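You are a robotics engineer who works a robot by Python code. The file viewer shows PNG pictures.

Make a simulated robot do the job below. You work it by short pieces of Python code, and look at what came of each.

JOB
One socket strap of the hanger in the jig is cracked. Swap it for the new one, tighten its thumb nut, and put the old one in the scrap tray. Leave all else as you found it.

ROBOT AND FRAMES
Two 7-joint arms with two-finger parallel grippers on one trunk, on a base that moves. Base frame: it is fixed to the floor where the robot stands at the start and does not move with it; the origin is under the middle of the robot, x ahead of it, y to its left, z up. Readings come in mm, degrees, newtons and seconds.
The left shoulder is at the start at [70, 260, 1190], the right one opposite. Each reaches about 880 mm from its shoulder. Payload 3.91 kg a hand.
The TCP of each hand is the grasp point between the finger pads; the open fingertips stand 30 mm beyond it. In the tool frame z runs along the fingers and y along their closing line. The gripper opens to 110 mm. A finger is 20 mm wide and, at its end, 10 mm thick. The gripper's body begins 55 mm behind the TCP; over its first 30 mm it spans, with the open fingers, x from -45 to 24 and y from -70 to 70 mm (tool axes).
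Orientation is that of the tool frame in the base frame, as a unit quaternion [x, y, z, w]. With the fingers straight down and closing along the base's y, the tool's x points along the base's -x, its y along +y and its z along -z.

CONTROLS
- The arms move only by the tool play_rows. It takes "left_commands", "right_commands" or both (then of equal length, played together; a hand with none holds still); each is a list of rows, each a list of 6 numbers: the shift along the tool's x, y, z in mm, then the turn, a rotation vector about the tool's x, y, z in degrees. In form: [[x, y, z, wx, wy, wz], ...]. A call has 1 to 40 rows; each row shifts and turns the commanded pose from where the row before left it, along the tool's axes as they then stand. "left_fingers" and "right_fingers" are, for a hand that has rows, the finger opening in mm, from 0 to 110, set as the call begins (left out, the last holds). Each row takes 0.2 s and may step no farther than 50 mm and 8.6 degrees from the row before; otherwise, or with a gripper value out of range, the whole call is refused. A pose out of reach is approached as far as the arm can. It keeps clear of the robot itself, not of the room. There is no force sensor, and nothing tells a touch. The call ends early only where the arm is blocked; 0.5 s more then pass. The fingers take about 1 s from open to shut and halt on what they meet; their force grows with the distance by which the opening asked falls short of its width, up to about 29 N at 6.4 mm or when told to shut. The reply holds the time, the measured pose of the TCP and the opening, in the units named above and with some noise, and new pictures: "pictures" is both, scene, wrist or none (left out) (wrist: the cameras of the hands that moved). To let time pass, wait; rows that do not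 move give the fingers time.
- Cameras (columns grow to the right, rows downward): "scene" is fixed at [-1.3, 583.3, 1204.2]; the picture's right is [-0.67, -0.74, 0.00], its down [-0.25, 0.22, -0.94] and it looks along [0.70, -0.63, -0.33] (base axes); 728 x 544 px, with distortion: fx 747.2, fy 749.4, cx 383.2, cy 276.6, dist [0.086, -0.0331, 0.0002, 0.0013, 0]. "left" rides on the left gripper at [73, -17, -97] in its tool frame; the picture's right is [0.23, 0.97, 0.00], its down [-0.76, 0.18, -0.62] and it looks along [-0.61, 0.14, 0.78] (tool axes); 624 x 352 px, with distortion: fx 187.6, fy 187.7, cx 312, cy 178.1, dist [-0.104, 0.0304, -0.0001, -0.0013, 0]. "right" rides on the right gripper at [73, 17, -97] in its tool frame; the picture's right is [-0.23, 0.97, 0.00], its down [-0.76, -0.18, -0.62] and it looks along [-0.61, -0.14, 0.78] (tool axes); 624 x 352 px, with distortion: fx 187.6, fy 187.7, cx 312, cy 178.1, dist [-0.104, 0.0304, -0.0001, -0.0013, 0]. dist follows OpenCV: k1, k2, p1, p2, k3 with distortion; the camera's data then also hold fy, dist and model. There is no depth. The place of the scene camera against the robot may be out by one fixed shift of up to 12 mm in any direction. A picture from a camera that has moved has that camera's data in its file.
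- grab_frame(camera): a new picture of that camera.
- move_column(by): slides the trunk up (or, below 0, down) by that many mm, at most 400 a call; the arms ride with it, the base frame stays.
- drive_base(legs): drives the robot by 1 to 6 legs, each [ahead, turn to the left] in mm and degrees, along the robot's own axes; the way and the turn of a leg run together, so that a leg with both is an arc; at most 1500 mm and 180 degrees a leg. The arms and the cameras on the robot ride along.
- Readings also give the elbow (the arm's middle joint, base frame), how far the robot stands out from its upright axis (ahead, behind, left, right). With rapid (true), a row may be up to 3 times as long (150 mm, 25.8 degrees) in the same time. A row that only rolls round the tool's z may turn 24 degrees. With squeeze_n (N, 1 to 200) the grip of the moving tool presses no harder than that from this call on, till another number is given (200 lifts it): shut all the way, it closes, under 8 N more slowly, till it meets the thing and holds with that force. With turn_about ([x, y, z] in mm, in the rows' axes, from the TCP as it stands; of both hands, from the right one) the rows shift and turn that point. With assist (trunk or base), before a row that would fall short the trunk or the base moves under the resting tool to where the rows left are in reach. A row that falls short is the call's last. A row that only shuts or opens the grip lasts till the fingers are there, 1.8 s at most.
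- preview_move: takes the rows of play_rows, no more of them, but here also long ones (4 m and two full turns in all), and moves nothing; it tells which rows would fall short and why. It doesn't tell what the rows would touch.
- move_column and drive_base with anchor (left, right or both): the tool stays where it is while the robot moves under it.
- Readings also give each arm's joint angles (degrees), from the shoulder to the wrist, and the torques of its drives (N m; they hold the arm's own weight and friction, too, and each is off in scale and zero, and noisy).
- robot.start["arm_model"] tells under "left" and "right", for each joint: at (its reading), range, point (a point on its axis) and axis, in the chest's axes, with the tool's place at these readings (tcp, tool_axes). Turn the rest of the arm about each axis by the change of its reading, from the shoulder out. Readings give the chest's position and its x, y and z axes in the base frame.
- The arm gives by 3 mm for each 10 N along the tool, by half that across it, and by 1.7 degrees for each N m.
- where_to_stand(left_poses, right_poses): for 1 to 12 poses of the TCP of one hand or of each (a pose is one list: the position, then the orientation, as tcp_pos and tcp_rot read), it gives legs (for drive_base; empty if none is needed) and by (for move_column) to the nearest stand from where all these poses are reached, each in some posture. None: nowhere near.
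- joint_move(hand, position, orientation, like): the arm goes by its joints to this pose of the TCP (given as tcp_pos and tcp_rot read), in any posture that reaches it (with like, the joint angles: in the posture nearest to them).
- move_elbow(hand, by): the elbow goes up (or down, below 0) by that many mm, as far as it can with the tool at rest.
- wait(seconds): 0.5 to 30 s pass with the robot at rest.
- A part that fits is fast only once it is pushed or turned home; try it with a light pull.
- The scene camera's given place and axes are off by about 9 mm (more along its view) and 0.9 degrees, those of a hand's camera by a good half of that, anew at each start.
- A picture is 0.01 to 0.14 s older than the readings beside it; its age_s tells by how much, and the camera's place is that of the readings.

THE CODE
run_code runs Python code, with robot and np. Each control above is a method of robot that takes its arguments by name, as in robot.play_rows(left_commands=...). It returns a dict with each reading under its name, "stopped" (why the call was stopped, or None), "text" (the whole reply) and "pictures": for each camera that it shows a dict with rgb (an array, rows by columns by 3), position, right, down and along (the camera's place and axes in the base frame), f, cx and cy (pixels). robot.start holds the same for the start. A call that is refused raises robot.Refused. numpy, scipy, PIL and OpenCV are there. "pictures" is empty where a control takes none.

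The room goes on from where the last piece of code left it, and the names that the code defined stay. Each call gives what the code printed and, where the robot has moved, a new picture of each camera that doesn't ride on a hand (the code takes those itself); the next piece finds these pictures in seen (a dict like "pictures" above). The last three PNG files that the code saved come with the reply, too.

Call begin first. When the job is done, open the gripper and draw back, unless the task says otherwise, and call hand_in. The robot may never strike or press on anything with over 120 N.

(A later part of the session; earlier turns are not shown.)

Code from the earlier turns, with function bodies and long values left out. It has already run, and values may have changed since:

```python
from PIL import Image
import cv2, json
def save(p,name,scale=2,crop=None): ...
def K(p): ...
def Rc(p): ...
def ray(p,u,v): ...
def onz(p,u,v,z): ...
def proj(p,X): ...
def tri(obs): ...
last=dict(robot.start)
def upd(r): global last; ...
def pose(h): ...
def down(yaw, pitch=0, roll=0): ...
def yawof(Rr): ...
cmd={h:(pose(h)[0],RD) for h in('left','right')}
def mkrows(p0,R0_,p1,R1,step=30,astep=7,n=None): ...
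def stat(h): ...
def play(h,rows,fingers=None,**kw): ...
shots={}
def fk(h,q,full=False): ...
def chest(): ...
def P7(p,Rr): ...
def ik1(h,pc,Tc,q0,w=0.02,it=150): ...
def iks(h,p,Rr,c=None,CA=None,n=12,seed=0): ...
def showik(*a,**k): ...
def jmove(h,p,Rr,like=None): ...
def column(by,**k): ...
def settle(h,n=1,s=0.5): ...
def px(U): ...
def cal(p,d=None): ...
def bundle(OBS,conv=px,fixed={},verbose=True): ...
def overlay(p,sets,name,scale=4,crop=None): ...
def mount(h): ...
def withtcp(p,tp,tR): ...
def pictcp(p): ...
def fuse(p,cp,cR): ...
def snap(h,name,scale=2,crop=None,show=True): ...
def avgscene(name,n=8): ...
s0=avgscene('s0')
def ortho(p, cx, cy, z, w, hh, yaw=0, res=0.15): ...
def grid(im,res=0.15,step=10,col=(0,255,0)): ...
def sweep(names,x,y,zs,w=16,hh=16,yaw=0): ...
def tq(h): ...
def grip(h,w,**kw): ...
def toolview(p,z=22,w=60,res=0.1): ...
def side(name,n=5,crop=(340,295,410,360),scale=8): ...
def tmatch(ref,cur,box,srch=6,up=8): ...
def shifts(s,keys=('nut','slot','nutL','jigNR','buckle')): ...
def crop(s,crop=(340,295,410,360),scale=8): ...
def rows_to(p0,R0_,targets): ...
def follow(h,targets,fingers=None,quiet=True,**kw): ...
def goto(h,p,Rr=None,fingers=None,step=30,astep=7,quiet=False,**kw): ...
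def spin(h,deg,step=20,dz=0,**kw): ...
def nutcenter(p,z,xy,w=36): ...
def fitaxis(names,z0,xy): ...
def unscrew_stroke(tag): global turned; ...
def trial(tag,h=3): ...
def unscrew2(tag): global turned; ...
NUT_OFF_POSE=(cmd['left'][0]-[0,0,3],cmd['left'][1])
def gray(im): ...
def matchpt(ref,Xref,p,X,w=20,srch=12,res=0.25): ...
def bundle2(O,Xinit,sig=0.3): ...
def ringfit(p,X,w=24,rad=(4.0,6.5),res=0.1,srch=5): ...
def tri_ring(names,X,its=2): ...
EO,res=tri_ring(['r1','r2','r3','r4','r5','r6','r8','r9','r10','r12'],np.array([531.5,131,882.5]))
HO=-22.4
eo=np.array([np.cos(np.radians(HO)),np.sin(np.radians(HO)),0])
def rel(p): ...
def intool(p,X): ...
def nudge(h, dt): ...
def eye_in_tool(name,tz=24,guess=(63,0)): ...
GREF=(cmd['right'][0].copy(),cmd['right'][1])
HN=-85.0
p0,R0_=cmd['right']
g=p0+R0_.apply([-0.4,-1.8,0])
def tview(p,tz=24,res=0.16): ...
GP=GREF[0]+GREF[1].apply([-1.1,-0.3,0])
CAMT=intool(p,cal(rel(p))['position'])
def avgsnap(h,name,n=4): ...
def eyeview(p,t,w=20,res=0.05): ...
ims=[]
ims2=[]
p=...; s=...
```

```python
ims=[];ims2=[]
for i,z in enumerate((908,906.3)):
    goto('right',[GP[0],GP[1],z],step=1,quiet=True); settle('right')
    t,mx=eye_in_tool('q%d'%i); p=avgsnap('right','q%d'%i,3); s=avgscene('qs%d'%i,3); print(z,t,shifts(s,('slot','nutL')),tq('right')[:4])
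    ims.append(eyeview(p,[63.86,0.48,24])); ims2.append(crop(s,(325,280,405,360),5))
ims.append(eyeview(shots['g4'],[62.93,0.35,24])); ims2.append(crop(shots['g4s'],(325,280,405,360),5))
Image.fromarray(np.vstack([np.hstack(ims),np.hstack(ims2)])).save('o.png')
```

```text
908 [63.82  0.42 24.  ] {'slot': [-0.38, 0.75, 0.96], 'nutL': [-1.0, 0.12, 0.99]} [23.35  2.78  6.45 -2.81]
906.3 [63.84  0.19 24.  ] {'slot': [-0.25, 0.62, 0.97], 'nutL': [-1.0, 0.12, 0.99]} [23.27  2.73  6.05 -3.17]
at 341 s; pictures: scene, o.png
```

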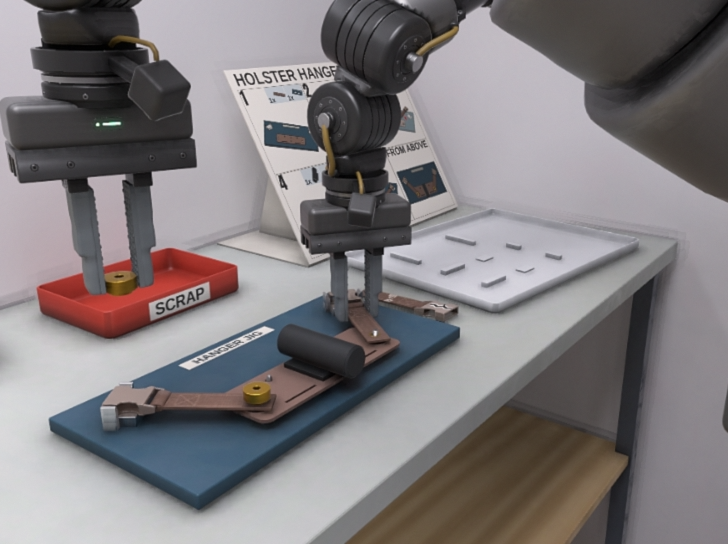

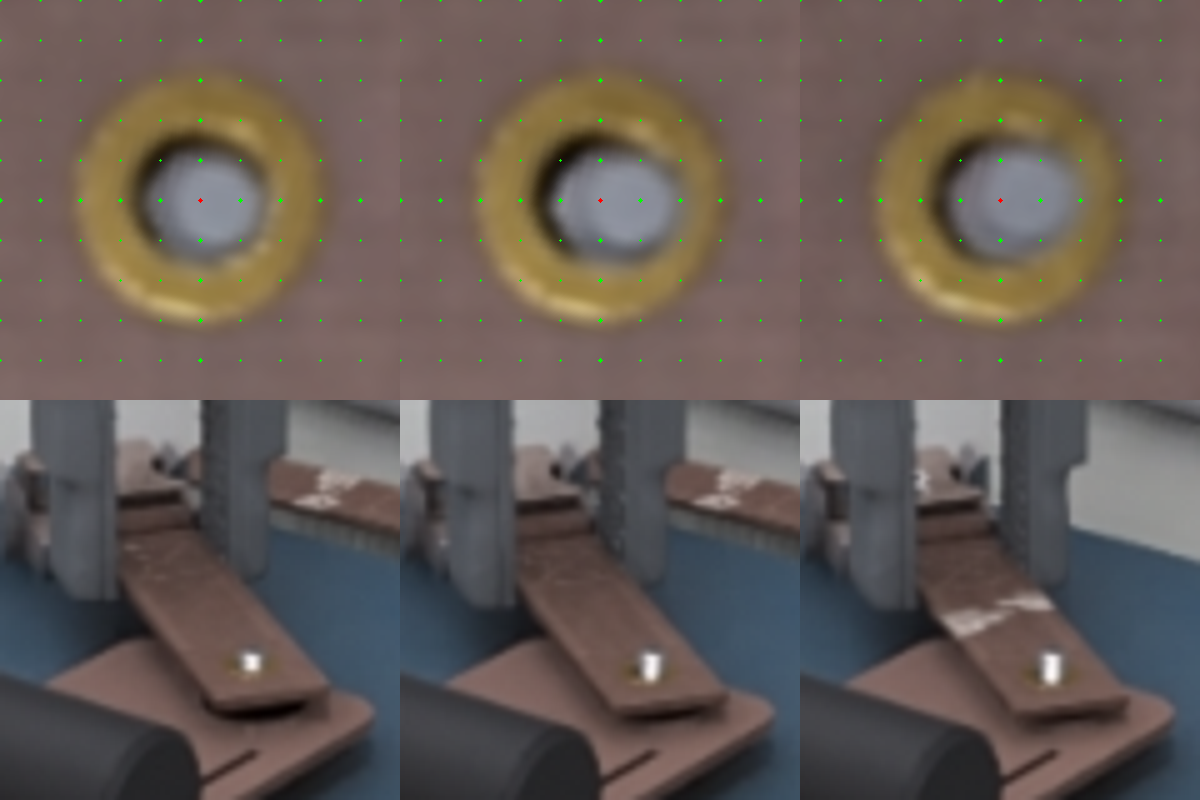

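```python
goto('right',[GP[0],GP[1],905.6],step=1,quiet=True); settle('right')
grip('right',46); settle('right')
goto('right',[GP[0],GP[1],925.3],step=6); settle('right'); p=avgsnap('right','w1',3)
Image.fromarray(np.hstack([grid(ortho(shots[k],*(EO+57*eo),70,160,HO,0.18),0.18) for k in('w1','g1')])).save('o.png')
goto('right',[GP[0],GP[1],1000],step=20,quiet=True); goto('right',[580,-200,1040],down(-77))
s=avgscene('w1s',6); Image.fromarray(np.hstack([crop(s,(315,275,405,360),7),crop(shots['e1s'],(315,275,405,360),7)])).save('s1.png')
print(shifts(s,('slot','nutL','jigNR')))
```

```text
right t 344.3 p [591.8 105.8 925.3] yaw -22.3 zax [ 0. -0. -1.] gap 46.0 q [111.1, -0.4, -120.7, 87.1, -60.3, 22.5, -146.6]
right t 348.9 p [ 583.5 -201.4 1041.4] yaw -76.5 zax [ 0.  0. -1.] gap 46.0 q [132.3, 44.4, -123.1, 117.3, -75.5, 24.9, -112.6]
{'slot': [-0.12, 0.62, 0.97], 'nutL': [-1.0, 0.12, 0.99], 'jigNR': [0.0, 0.12, 0.99]}
at 349 s; pictures: scene, o.png, s1.png
```

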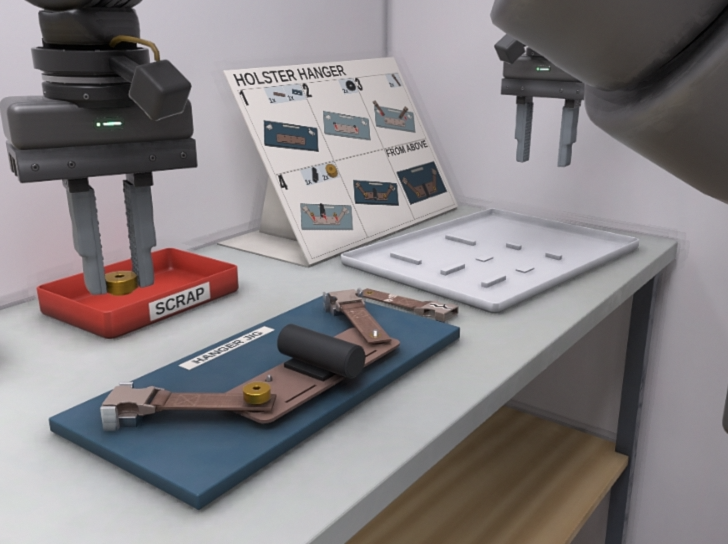

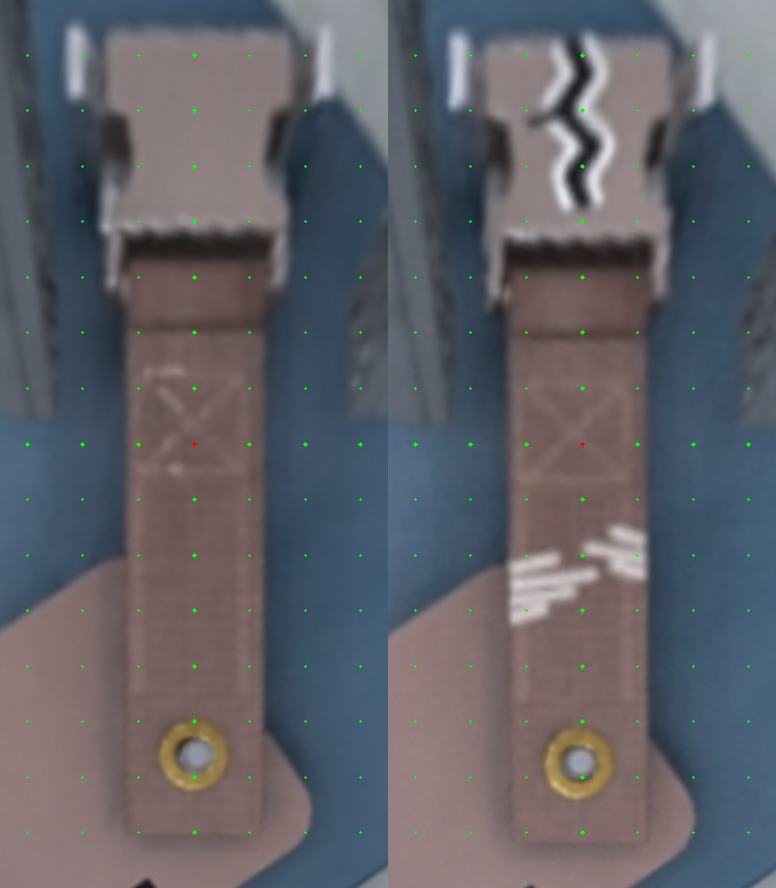

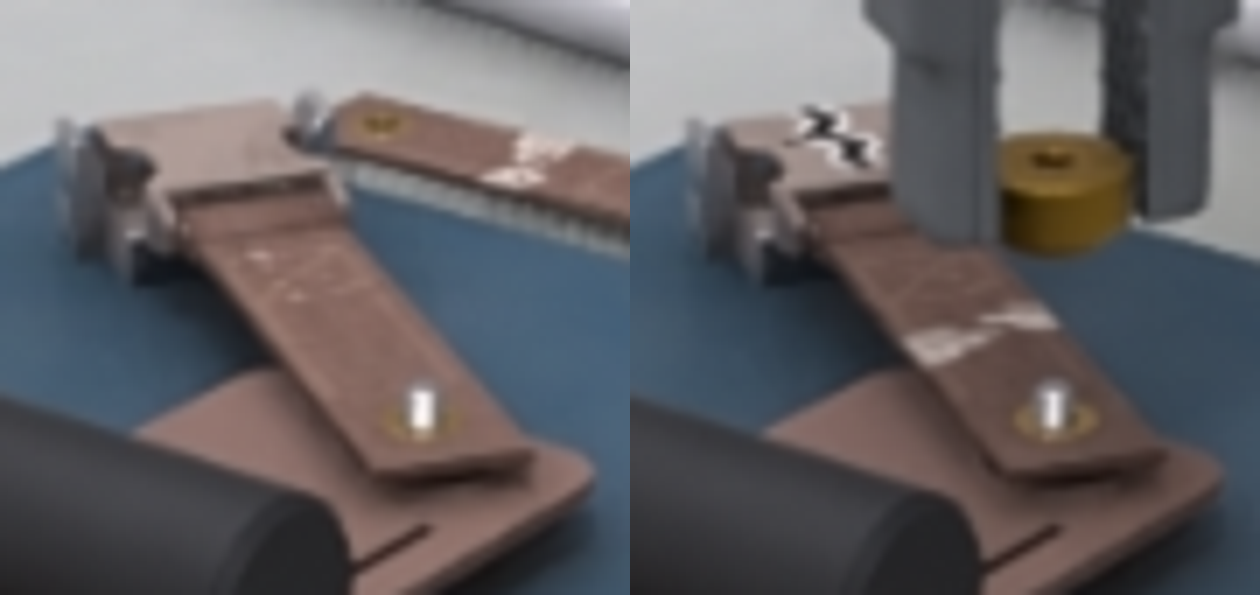

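```python
NX,NY=NUT_OFF_POSE[0][:2]
goto('left',[NX,NY,1000],down(-20))
goto('left',[NX,NY,945],step=15); settle('left'); p=avgsnap('left','x1',3)
def stud_rel(p):
    cp=p['cmd'][0]; Y,mx=ringfit(rel(p),np.array([cp[0],cp[1],882.5])); return Y-cp,mx
print('now',stud_rel(p),'then',stud_rel(shots['e1']))
def nut_rel(p):
    cp,cR=p['cmd']; X=cp+cR.apply([0,0,22]); return nutcenter(rel(p),X[2],X[:2])-cp[:2]
print('nut in hand now',nut_rel(p),'then',nut_rel(shots['e1']))
Image.fromarray(np.hstack([crop(p,(275,115,355,200),7),crop(shots['e1'],(275,115,355,200),7)])).save('o.png')
s=avgscene('x1s',4); print(tmatch(shots['e1s'],s,(368,292,387,312),4))
Image.fromarray(np.hstack([crop(s,(340,280,410,360),8),crop(shots['e1s'],(340,280,410,360),8)])).save('s1.png')
```

```text
left t 351.4 p [ 534.3  129.1 1000.2] yaw -19.8 zax [ 0.  0. -1.] gap 21.6 q [117.8, -1.0, -110.1, 94.6, -67.4, 26.0, 152.5]
left t 352.7 p [534.3 129.7 945.3] yaw -20.3 zax [ 0.  0. -1.] gap 21.6 q [112.1, -1.8, -113.2, 95.0, -64.5, 20.0, 153.0]
now (array([ -0.4 ,   0.1 , -62.49]), 0.8513365387916565) then (array([  0.2 ,  -1.2 , -62.49]), 0.795515239238739)
nut in hand now [-0.45  0.53] then [-0.47  0.53]
[-0.5   0.38  0.9 ]
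at 353 s; pictures: scene, o.png, s1.png
```

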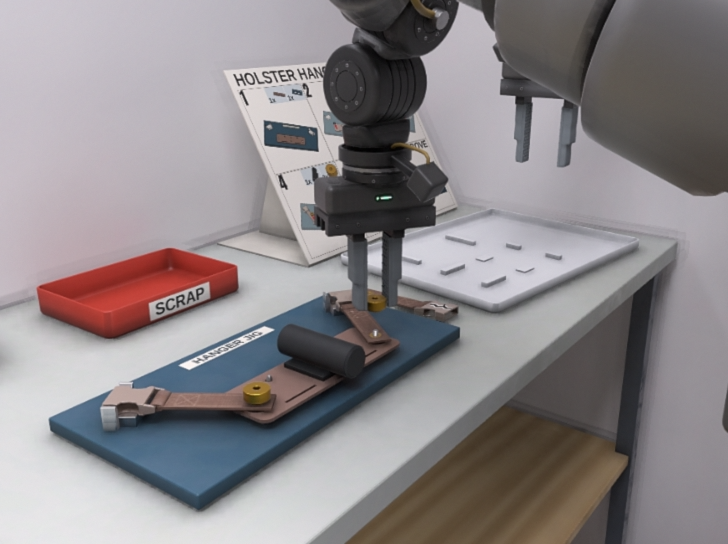

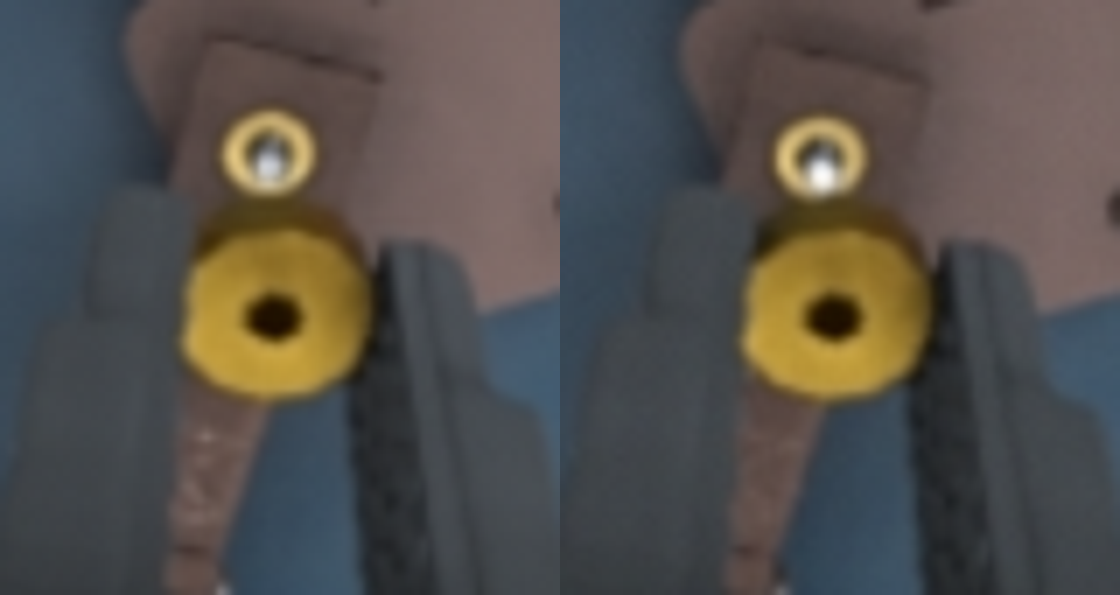

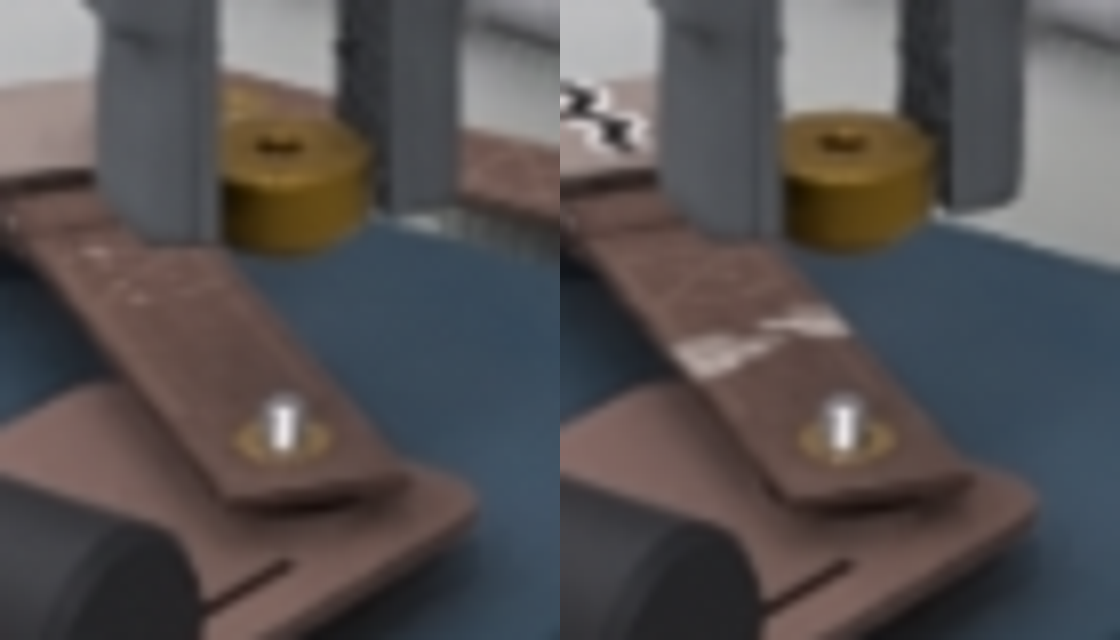

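```python
SLOT=np.array([513.1,146.6,876.6])
def plate_vs_nut(p,nut_z=None):
    # slot-end position minus the nut's axis, both in this picture
    q=rel(p); cp,cR=p['cmd']; Y,mx=matchpt(rel(shots['d0']),SLOT,q,SLOT,14,4,0.1)
    z=cp[2]-22.5 if nut_z is None else nut_z
    return (Y[:2]-nutcenter(q,z,cp[:2])).round(2),round(float(mx),2)
print('threaded refs: d0',plate_vs_nut(shots['d0'],898.0),'c6',plate_vs_nut(shots['c6'],893.9),'c7',plate_vs_nut(shots['c7'],894.0),'| e0',plate_vs_nut(shots['e0']),'e1',plate_vs_nut(shots['e1']),'x1',plate_vs_nut(shots['x1']))
goto('left',[NX,NY,924.6],step=4); settle('left'); p=avgsnap('left','x2',3); print('now',plate_vs_nut(p))
s=avgscene('x2s',4); print(shifts(s,('nut','slot')),shifts(shots['u7b'],('nut','slot')))
Image.fromarray(np.hstack([crop(s),crop(shots['u7b'])])).save('s1.png')
```

```text
threaded refs: d0 (array([-18.58,  16.36]), 1.0) c6 (array([-18.93,  16.34]), 0.98) c7 (array([-19.06,  16.68]), 0.97) | e0 (array([-18.35,  15.96]), 0.98) e1 (array([-18.5 ,  15.13]), 0.98) x1 (array([-19.64,  16.17]), 0.98)
left t 354.8 p [534.1 129.  924.9] yaw -20.3 zax [ 0.  0. -1.] gap 21.6 q [109.8, -2.1, -114.0, 94.9, -63.9, 17.7, 153.1]
now (array([-18.72,  16.56]), 0.99)
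{'nut': [0.75, -7.12, 0.84], 'slot': [-0.25, 0.62, 0.98]} {'nut': [0.5, -6.88, 0.84], 'slot': [-0.25, 0.62, 0.98]}
at 355 s; pictures: scene, s1.png
```

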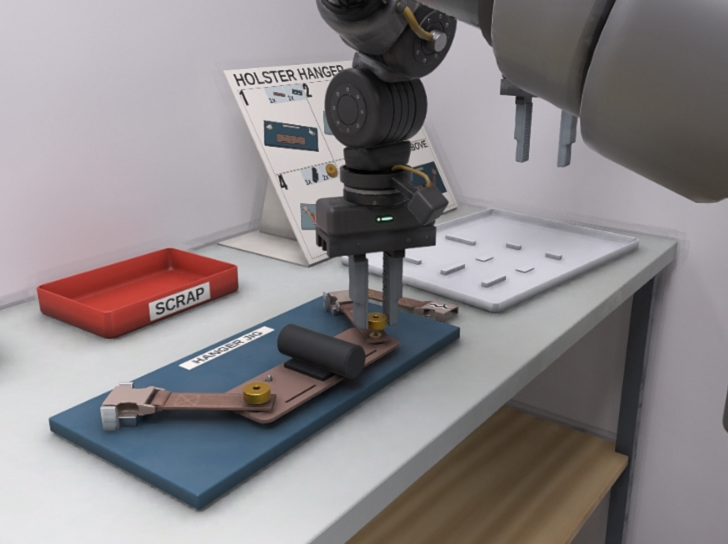

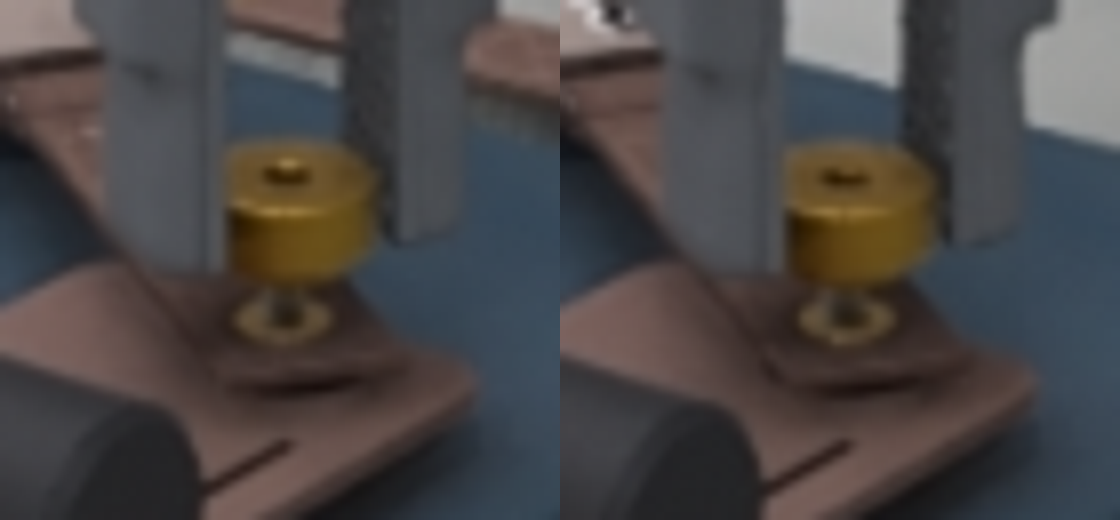

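```python
goto('left',[NX,NY,921.4],step=1,quiet=True); settle('left'); print(shifts(avgscene('y0',3),('nut','slot')),tq('left'))
goto('left',[NX,NY,920.0],step=0.7,quiet=True); settle('left'); print(shifts(avgscene('y1',3),('nut','slot')),tq('left'))
tin=0
spin('left',-20,step=5,dz=-0.05); tin+=20; print(tin,shifts(avgscene('y2',3),('nut','slot')),tq('left'),last['left_finger_gap'])
spin('left',-180,step=10,dz=-0.5); tin+=180; print(tin,shifts(avgscene('y3',3),('nut','slot')),tq('left'),last['left_finger_gap'])
spin('left',-100,step=10,dz=-0.3); tin+=100; print(tin,shifts(avgscene('y4',3),('slot',)),tq('left'),last['left_finger_gap']); stat('left')
a=shifts(shots['y4'],('slot','nutL')); p_=cmd['left'][0].copy()
goto('left',p_+[0,0,4],step=2,quiet=True); settle('left'); b=shifts(avgscene('y5',3),('slot','nutL')); print(a,b,tq('left'))
goto('left',p_+[0,0,1],step=2,quiet=True)
Image.fromarray(np.vstack([np.hstack([crop(shots[k],scale=6) for k in('y0','y1','y2')]),np.hstack([crop(shots[k],scale=6) for k in('y3','y4','y5')])])).save('s1.png')
```

```text
{'nut': [0.62, -4.75, 0.86], 'slot': [-0.25, 0.62, 0.97]} [21.44  1.69  5.02 -3.31 -0.01  0.14 -0.03]
{'nut': [0.5, -3.88, 0.86], 'slot': [-0.25, 0.62, 0.97]} [21.17  1.94  4.56 -3.27  0.07  0.06 -0.03]
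20 {'nut': [0.38, -3.75, 0.89], 'slot': [-0.38, 0.75, 0.97]} [20.1   1.13  3.65 -2.82 -0.05  0.21 -0.06] 21.6
200 {'nut': [-0.5, -3.62, 0.89], 'slot': [-0.88, 0.12, 0.99]} [20.51  3.32  3.77 -3.9   0.38  0.02  0.  ] 21.6
300 {'slot': [-0.5, 0.88, 0.96]} [20.26  2.96  2.73 -3.38 -0.2   0.4  -0.02] 21.6
left t 365.2 p [532.6 131.2 920.3] yaw 39.7 zax [ 0.  0. -1.] gap 21.6 q [118.7, -6.9, -129.1, 97.7, -44.5, 22.8, -139.7]
{'slot': [-0.5, 0.88, 0.96], 'nutL': [-1.5, 0.0, 1.0]} {'slot': [-0.62, -1.62, 0.96], 'nutL': [-1.38, -1.75, 0.99]} [21.02  3.28  3.47 -4.66 -0.05  0.08 -0.03]
at 367 s; pictures: scene, s1.png
```

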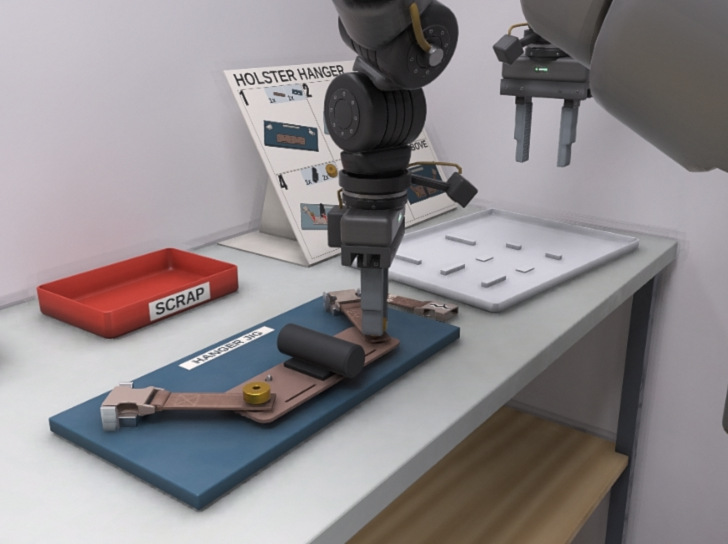

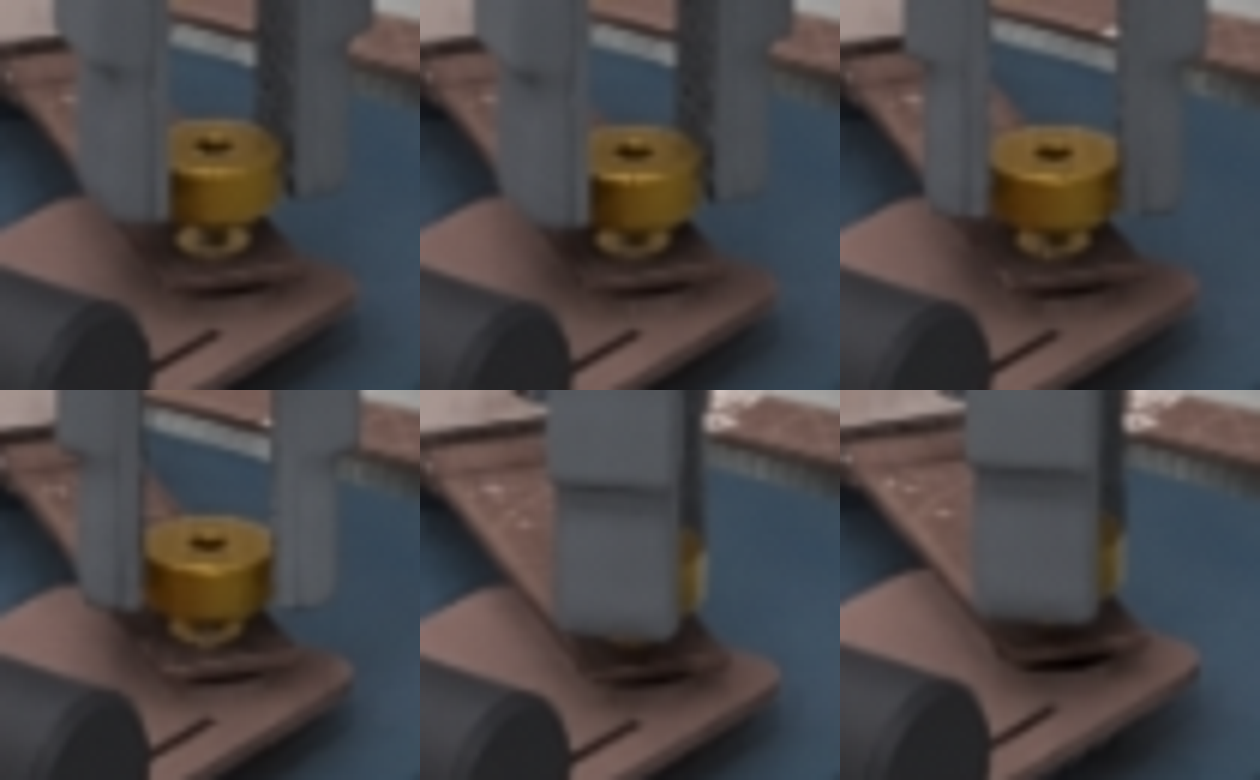

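```python
def ztcp(): return 915.7+max(0,1830-tin)/360
def rewind():
    grip('left',44); y=yawof(cmd['left'][1])%360
    spin('left',320-y,step=20); settle('left'); sh=shifts(avgscene('z',3),('nut','slot','nutL'))
    print('in',tin,sh,'rise mm %.2f'%(-(sh['nut'][1]-sh['slot'][1])/0.91)); spin('left',20)
    goto('left',[NX,NY,ztcp()],down(-20),quiet=True,step=2)
for k in range(4):
    rewind(); g=grip('left',0); spin('left',-300,step=12,dz=-300/360); tin+=300
    print('   gap',g,last['left_finger_gap'],'tq',tq('left'),'yaw err',round(yawof(pose('left')[1])-yawof(cmd['left'][1]),1))
rewind()
save(shots['z'],'s1.png',8,(315,275,420,365))
```

```text
in 300 {'nut': [0.38, -3.25, 0.9], 'slot': [-0.62, 0.62, 0.97], 'nutL': [-1.12, -0.12, 1.0]} rise mm 4.25
   gap 22.7 22.7 tq [21.57  2.87  3.34 -4.45 -0.06  0.12  0.01] yaw err 0.1
in 600 {'nut': [0.5, -2.38, 0.89], 'slot': [-0.38, 0.62, 0.96], 'nutL': [-1.12, -0.12, 1.0]} rise mm 3.30
   gap 22.3 22.3 tq [21.38  3.25  3.2  -4.62 -0.13  0.18 -0.01] yaw err -0.2
in 900 {'nut': [-0.12, -1.75, 0.9], 'slot': [-0.75, 0.5, 0.98], 'nutL': [-1.25, 0.0, 0.99]} rise mm 2.47
   gap 21.3 21.3 tq [21.5   2.56  3.65 -4.42  0.31  0.06 -0.07] yaw err -0.1
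in 1200 {'nut': [0.0, -1.0, 0.9], 'slot': [-0.75, 0.62, 0.98], 'nutL': [-1.25, 0.0, 1.0]} rise mm 1.78
   gap 22.7 22.7 tq [20.11  2.53  3.56 -4.41  0.26  0.07 -0.06] yaw err -0.2
in 1500 {'nut': [0.5, -0.25, 0.9], 'slot': [-0.62, 0.88, 0.97], 'nutL': [-1.5, 0.0, 1.0]} rise mm 1.24
at 420 s; pictures: scene, s1.png
```

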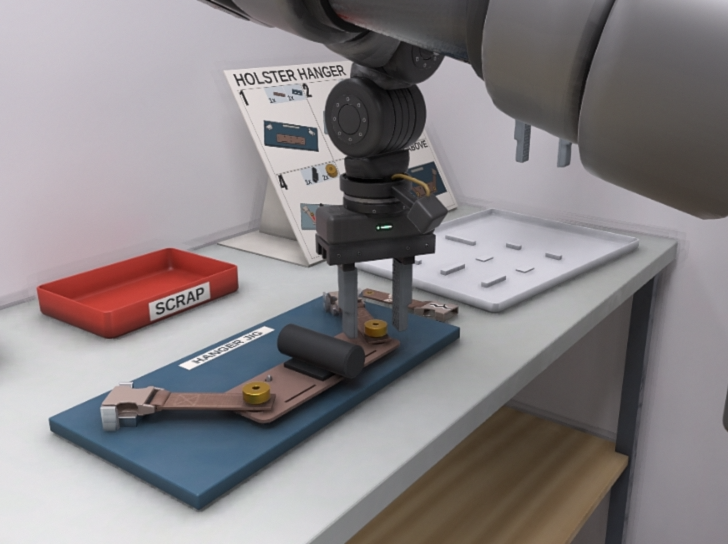

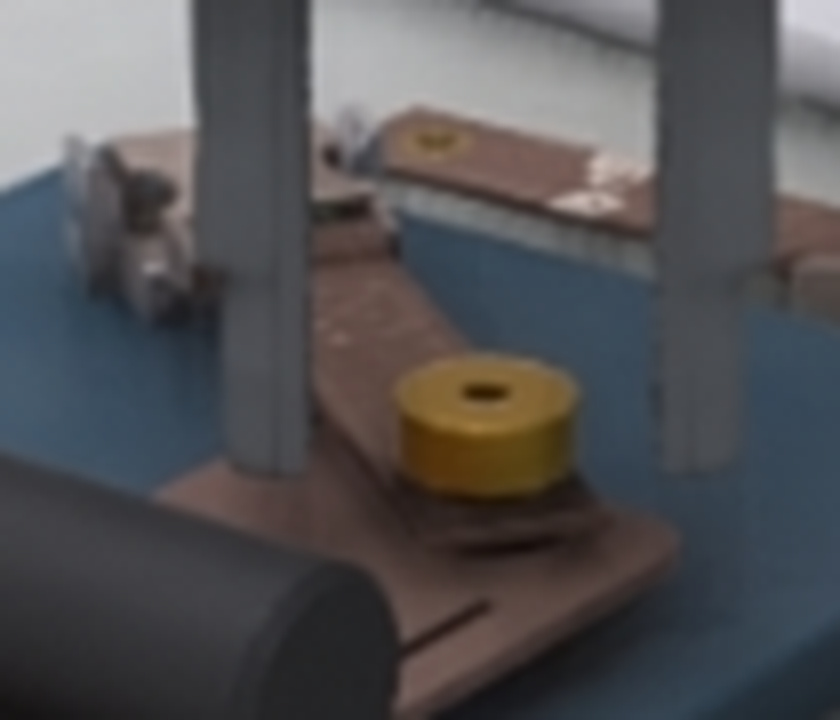

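```python
def t7(n=3):
    v=[tq('left')[6]]
    for i in range(n-1): upd(robot.wait(seconds=0.5)); v.append(tq('left')[6])
    return float(np.mean(v))
grip('left',0)
spin('left',-150,step=10,dz=-0.4); tin+=150; print(tin,t7(),last['left_finger_gap'])
while tin<1800:
    spin('left',-15,step=5,dz=-0.04); tin+=15; t=t7()
    print(tin,'t7 %.2f'%t,'gap',last['left_finger_gap'],'yaw err %.1f'%((yawof(pose('left')[1])-yawof(cmd['left'][1])+180)%360-180))
    if t<-0.2: break
print(shifts(avgscene('z',3),('slot','nutL','jigNR'))); stat('left')
```

```text
1650 -0.016666666666666666 22.8
1665 t7 -0.03 gap 22.7 yaw err -0.2
1680 t7 -0.01 gap 22.7 yaw err -0.1
1695 t7 -0.02 gap 22.7 yaw err 0.1
1710 t7 -0.05 gap 22.7 yaw err -0.2
1725 t7 -0.06 gap 22.7 yaw err -0.1
1740 t7 -0.04 gap 22.7 yaw err -0.2
1755 t7 -0.06 gap 22.7 yaw err -0.1
1770 t7 -0.09 gap 22.7 yaw err -0.0
1785 t7 0.04 gap 21.6 yaw err 0.0
1800 t7 -0.09 gap 21.3 yaw err -0.1
{'slot': [-0.88, 0.25, 0.96], 'nutL': [-1.38, 0.12, 0.99], 'jigNR': [0.0, 0.25, 0.97]}
left t 445.2 p [533.7 130.  917.1] yaw 39.9 zax [ 0. -0. -1.] gap 21.3 q [118.0, -6.9, -129.3, 97.3, -44.4, 22.6, -139.9]
at 445 s; pictures: scene
```

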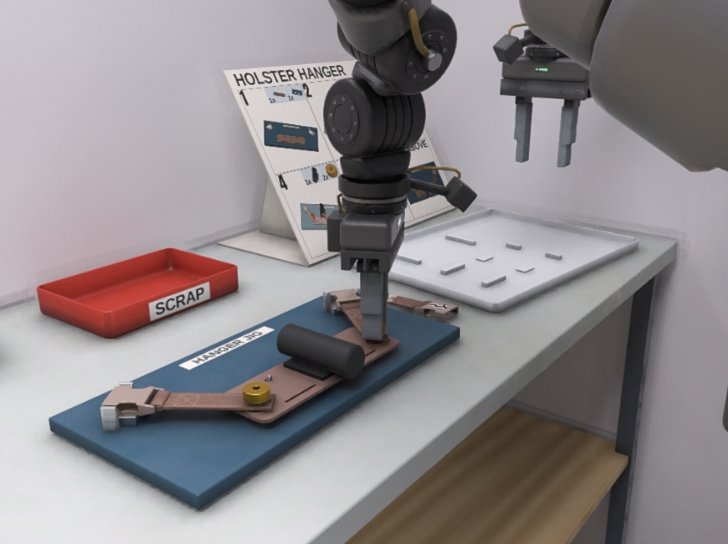

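```python
rewind()
print('gap',grip('left',0),'t7',t7(4))
for i in range(14):
    spin('left',-10,step=5); tin+=10; t=t7(4); sh=shifts(avgscene('z',2),('slot','nutL','jigNR'))
    print(tin,'t7 %.2f'%t,'gap',last['left_finger_gap'],'yaw err %.1f'%((yawof(pose('left')[1])-yawof(cmd['left'][1])+180)%360-180),sh)
    if t<-0.25 or abs(sh['jigNR'][0])>0.7 or sh['slot'][1]<-1: break
p=avgsnap('left','z1',3); Image.fromarray(toolview(p)).save('o.png')
```

```text
in 1800 {'nut': [-0.12, 0.25, 0.89], 'slot': [-0.75, 0.5, 0.98], 'nutL': [-1.25, 0.0, 1.0]} rise mm 0.27
gap 22.7 t7 -0.025
1810 t7 -0.11 gap 22.7 yaw err 0.1 {'slot': [-0.75, 0.5, 0.98], 'nutL': [-1.25, 0.0, 1.0], 'jigNR': [0.0, 0.12, 0.98]}
1820 t7 -0.10 gap 22.7 yaw err 0.0 {'slot': [-0.75, 0.38, 0.98], 'nutL': [-1.12, 0.0, 1.0], 'jigNR': [0.0, 0.12, 0.98]}
1830 t7 -0.12 gap 22.7 yaw err 0.1 {'slot': [-0.75, 0.38, 0.98], 'nutL': [-1.25, 0.0, 0.99], 'jigNR': [0.0, 0.12, 0.98]}
1840 t7 -0.14 gap 22.7 yaw err 0.2 {'slot': [-0.75, 0.38, 0.98], 'nutL': [-1.12, 0.0, 0.99], 'jigNR': [0.0, 0.12, 0.98]}
1850 t7 -0.16 gap 22.7 yaw err 0.0 {'slot': [-0.5, 0.38, 0.98], 'nutL': [-1.12, -0.12, 0.99], 'jigNR': [0.0, 0.12, 0.98]}
1860 t7 -0.16 gap 22.7 yaw err 0.2 {'slot': [-0.62, 0.62, 0.98], 'nutL': [-1.5, 0.0, 1.0], 'jigNR': [0.0, 0.12, 0.98]}
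1870 t7 -0.11 gap 22.7 yaw err -0.0 {'slot': [-0.75, 0.12, 0.97], 'nutL': [-1.38, -0.12, 0.99], 'jigNR': [0.0, 0.12, 0.98]}
1880 t7 -0.18 gap 22.7 yaw err 0.2 {'slot': [-1.0, 0.25, 0.97], 'nutL': [-1.12, 0.0, 0.99], 'jigNR': [0.0, 0.12, 0.98]}
1890 t7 -0.19 gap 22.9 yaw err 0.0 {'slot': [-0.75, 0.0, 0.95], 'nutL': [-1.12, -0.25, 0.99], 'jigNR': [0.0, 0.12, 0.98]}
1900 t7 -0.13 gap 22.8 yaw err 0.2 {'slot': [-1.0, 0.38, 0.94], 'nutL': [-1.25, 0.0, 0.99], 'jigNR': [0.0, 0.12, 0.98]}
1910 t7 -0.05 gap 22.4 yaw err 0.1 {'slot': [-0.88, -0.38, 0.94], 'nutL': [-0.88, -0.12, 0.99], 'jigNR': [0.0, 0.12, 0.98]}
1920 t7 -0.23 gap 21.3 yaw err 0.1 {'slot': [-0.38, -0.38, 0.95], 'nutL': [-0.75, -0.25, 0.99], 'jigNR': [0.0, 0.12, 0.98]}
1930 t7 -0.20 gap 21.3 yaw err 0.0 {'slot': [-0.5, 0.0, 0.96], 'nutL': [-0.88, -0.12, 0.99], 'jigNR': [0.0, 0.12, 0.98]}
1940 t7 -0.23 gap 21.3 yaw err 0.1 {'slot': [-0.75, -0.62, 0.97], 'nutL': [-1.0, -0.5, 0.99], 'jigNR': [0.0, 0.12, 0.98]}
at 484 s; pictures: scene, o.png
```

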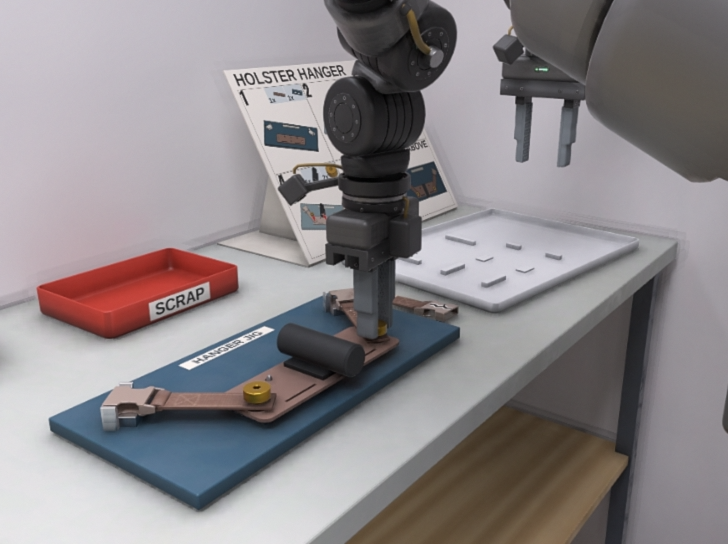

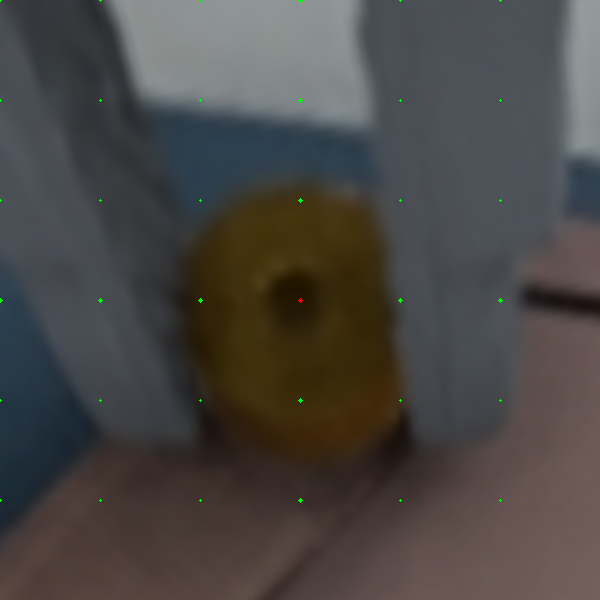

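```python
def phase(p,z=893.0):
    q=rel(p); c_=nutcenter(q,z,p['cmd'][0][:2]); im=ortho(q,c_[0],c_[1],z,32,32,0,0.05).astype(np.float32); g=im[...,1]-im[...,2]
    n=im.shape[0]; th=np.radians(np.arange(0,360,2.)); rr=np.arange(9,14.5,0.05)
    U=(n/2-.5-np.outer(np.sin(th),rr)/0.05).astype(np.float32);V=(n/2-.5-np.outer(np.cos(th),rr)/0.05).astype(np.float32)
    pr=cv2.remap(g,U,V,cv2.INTER_LINEAR); a=pr[:,:10].mean(1,keepdims=True);b=pr[:,-10:].mean(1,keepdims=True)
    r=9+np.clip((pr-b)/(a-b),0,1).sum(1)*0.05
    cam=cal(q)['position'][:2]-c_; ok=np.cos(th-np.arctan2(cam[1],cam[0]))<0.35
    A=np.c_[np.ones_like(th),np.cos(th),np.sin(th),np.cos(2*th),np.sin(2*th),np.cos(3*th),np.sin(3*th),np.cos(12*th),np.sin(12*th)]
    x=np.linalg.lstsq(A[ok],r[ok],rcond=None)[0]
    return round(np.degrees(np.arctan2(x[8],x[7]))/12%30,1),round(float(np.hypot(x[7],x[8])),3)
print('refs',[(k,phase(shots[k],z)) for k,z in(('c1',893),('c2',893),('c7',893.8),('d0',897.5),('d3',897.5))])
def look_nut(tag):
    grip('left',44); y=yawof(cmd['left'][1])%360
    spin('left',320-y,step=20); settle('left'); sh=shifts(avgscene(tag+'s',5),('nut','slot','nutL','jigNR')); a=phase(avgsnap('left',tag+'a',4))
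    spin('left',20); settle('left'); b=phase(avgsnap('left',tag,4)); print(tag,'corner phase',a,b,sh); return b[0]
ph=look_nut('t1')
Image.fromarray(np.hstack([toolview(shots['t1']),toolview(shots['c7'])])).save('o.png')
Image.fromarray(np.hstack([crop(shots['t1s']),crop(s0)])).save('s1.png')
```

```text
refs [('c1', (np.float64(12.8), 0.044)), ('c2', (np.float64(12.6), 0.046)), ('c7', (np.float64(18.4), 0.067)), ('d0', (np.float64(18.5), 0.054)), ('d3', (np.float64(17.6), 0.056))]
t1 corner phase (np.float64(13.7), 0.061) (np.float64(14.5), 0.052) {'nut': [-0.12, 0.12, 0.9], 'slot': [-0.5, 0.12, 0.98], 'nutL': [-0.75, -0.12, 0.99], 'jigNR': [0.0, 0.12, 0.98]}
at 489 s; pictures: scene, o.png, s1.png
```

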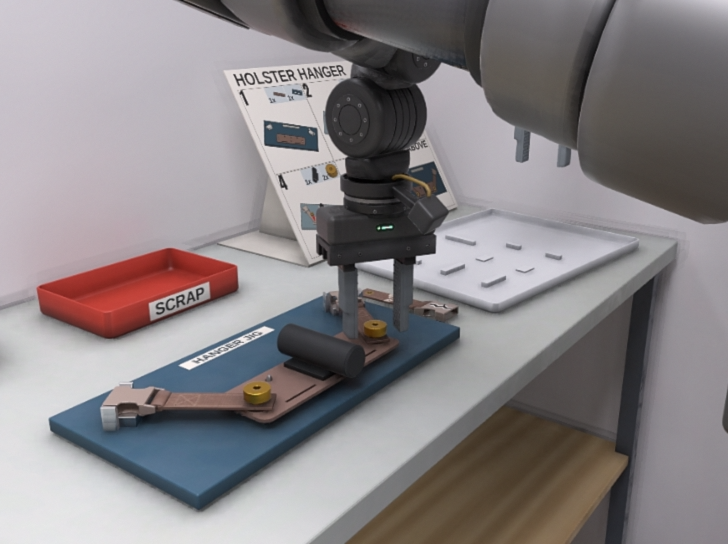

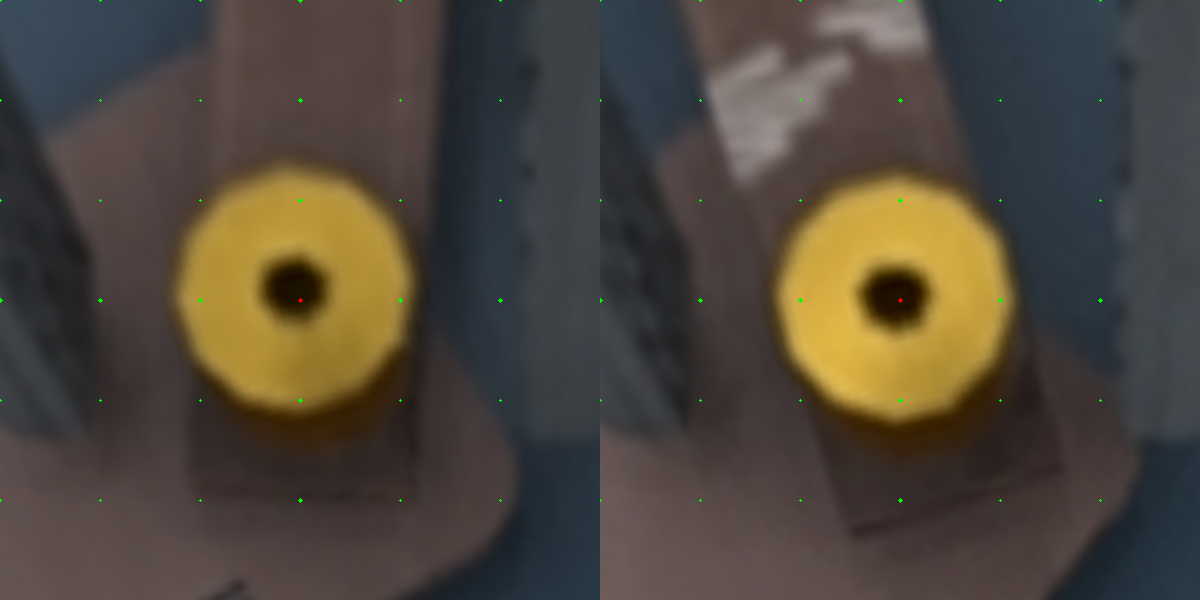

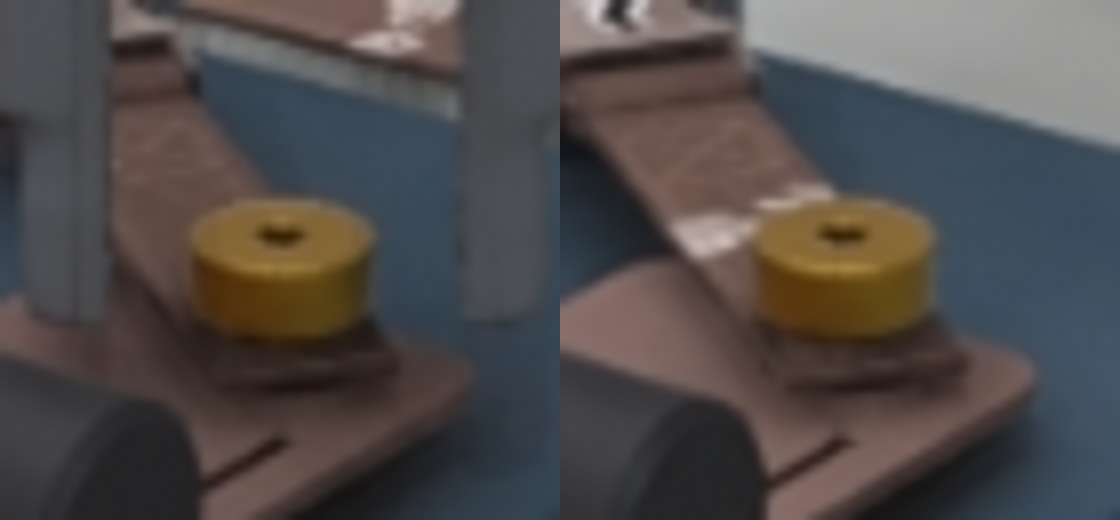

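```python
def snug(ph,deg,tag):
    yf=(ph+15)%30+ (300 if (ph+15)%30>12 else 330)
    goto('left',[NX+0.5,NY,915.0],down(yf),quiet=True,step=2); g=grip('left',0); print('yaw',yf,'gap',g,'t7',round(t7(3),2))
    for i in range(int(deg/5)):
        spin('left',-5,step=2.5); print('  ',5*(i+1),'t7 %.2f'%t7(4),last['left_finger_gap'],end=';')
    print(); return look_nut(tag)
ph=snug(14.1,20,'t2')
```

```text
yaw 329.1 gap 21.9 t7 -0.04
   5 t7 -0.23 21.9;   10 t7 -0.25 22.5;   15 t7 -0.24 22.7;   20 t7 -0.19 22.8;
t2 corner phase (np.float64(6.3), 0.047) (np.float64(4.8), 0.055) {'nut': [-0.25, 0.5, 0.89], 'slot': [-0.88, 0.5, 0.98], 'nutL': [-1.25, 0.0, 0.99], 'jigNR': [0.0, 0.12, 0.98]}
at 504 s; pictures: scene
```

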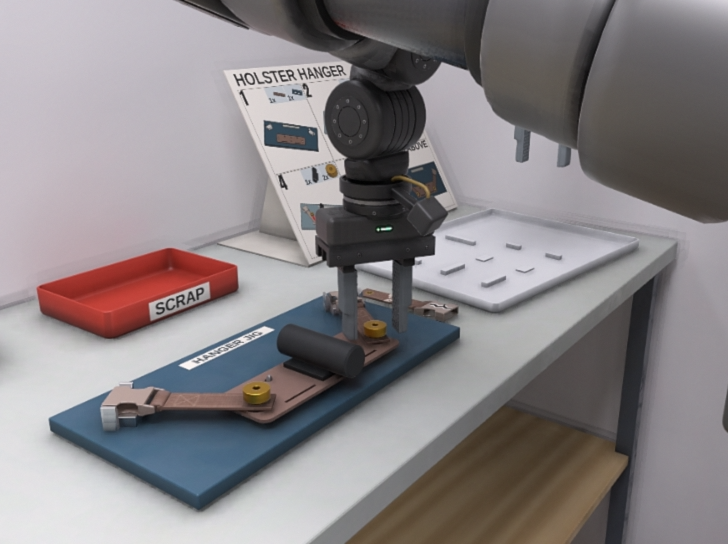

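```python
ph=snug(5.5,20,'t3')
ph=snug(ph,20,'t4')
```

```text
yaw 320.5 gap 22.1 t7 -0.04
   5 t7 -0.21 22.4;   10 t7 -0.21 22.6;   15 t7 -0.19 22.8;   20 t7 -0.14 22.8;
t3 corner phase (np.float64(1.4), 0.061) (np.float64(1.7), 0.06) {'nut': [-0.12, 0.5, 0.88], 'slot': [-0.88, 0.62, 0.98], 'nutL': [-1.25, 0.0, 1.0], 'jigNR': [0.0, 0.12, 0.98]}
yaw 316.7 gap 22.0 t7 -0.03
   5 t7 -0.23 22.4;   10 t7 -0.19 22.9;   15 t7 -0.15 22.9;   20 t7 -0.16 22.9;
t4 corner phase (np.float64(28.1), 0.06) (np.float64(28.7), 0.063) {'nut': [-0.12, 0.5, 0.88], 'slot': [-0.75, 0.62, 0.98], 'nutL': [-1.38, 0.0, 1.0], 'jigNR': [0.0, 0.12, 0.98]}
at 534 s; pictures: scene
```

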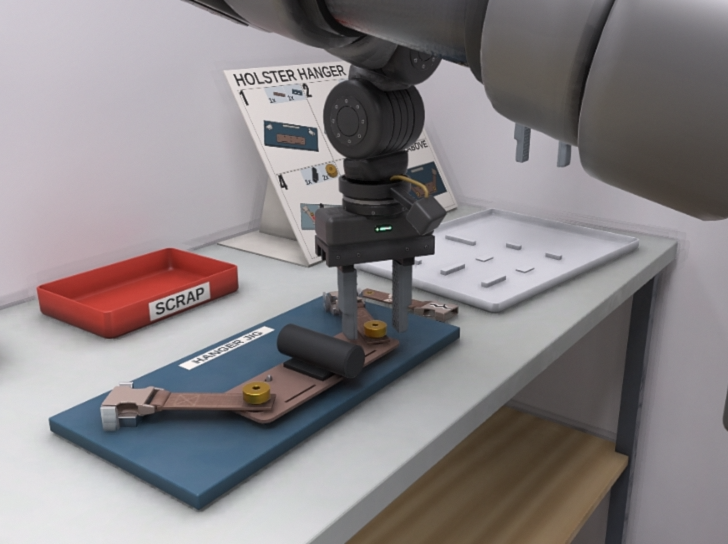

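```python
goto('left',[NX,NY,960],step=10,quiet=True)
goto('left',[580,120,960],down(-20),fingers=80); settle('left'); snap('left','f1')
goto('left',[640,230,1020],down(-5,-15)); settle('left'); snap('left','f2',show=False)
goto('left',[680,215,1020],down(-165)); settle('left'); snap('left','f3')
```

```text
left t 536.5 p [582.5 118.8 960.6] yaw -20.0 zax [-0. -0. -1.] gap 79.8 q [109.9, -6.1, -111.0, 78.3, -71.2, 24.2, 141.1]
left t 538.5 p [ 639.6  230.6 1021.5] yaw -5.4 zax [ 0.26 -0.02 -0.97] gap 79.8 q [114.3, 9.5, -109.9, 83.6, -68.2, 13.0, 146.9]
left t 544.1 p [ 679.5  215.7 1019.5] yaw -165.2 zax [ 0. -0. -1.] gap 79.8 q [117.0, -12.0, -141.7, 51.8, -55.9, 54.9, -19.9]
at 545 s; pictures: scene, f1.png, f3.png
```

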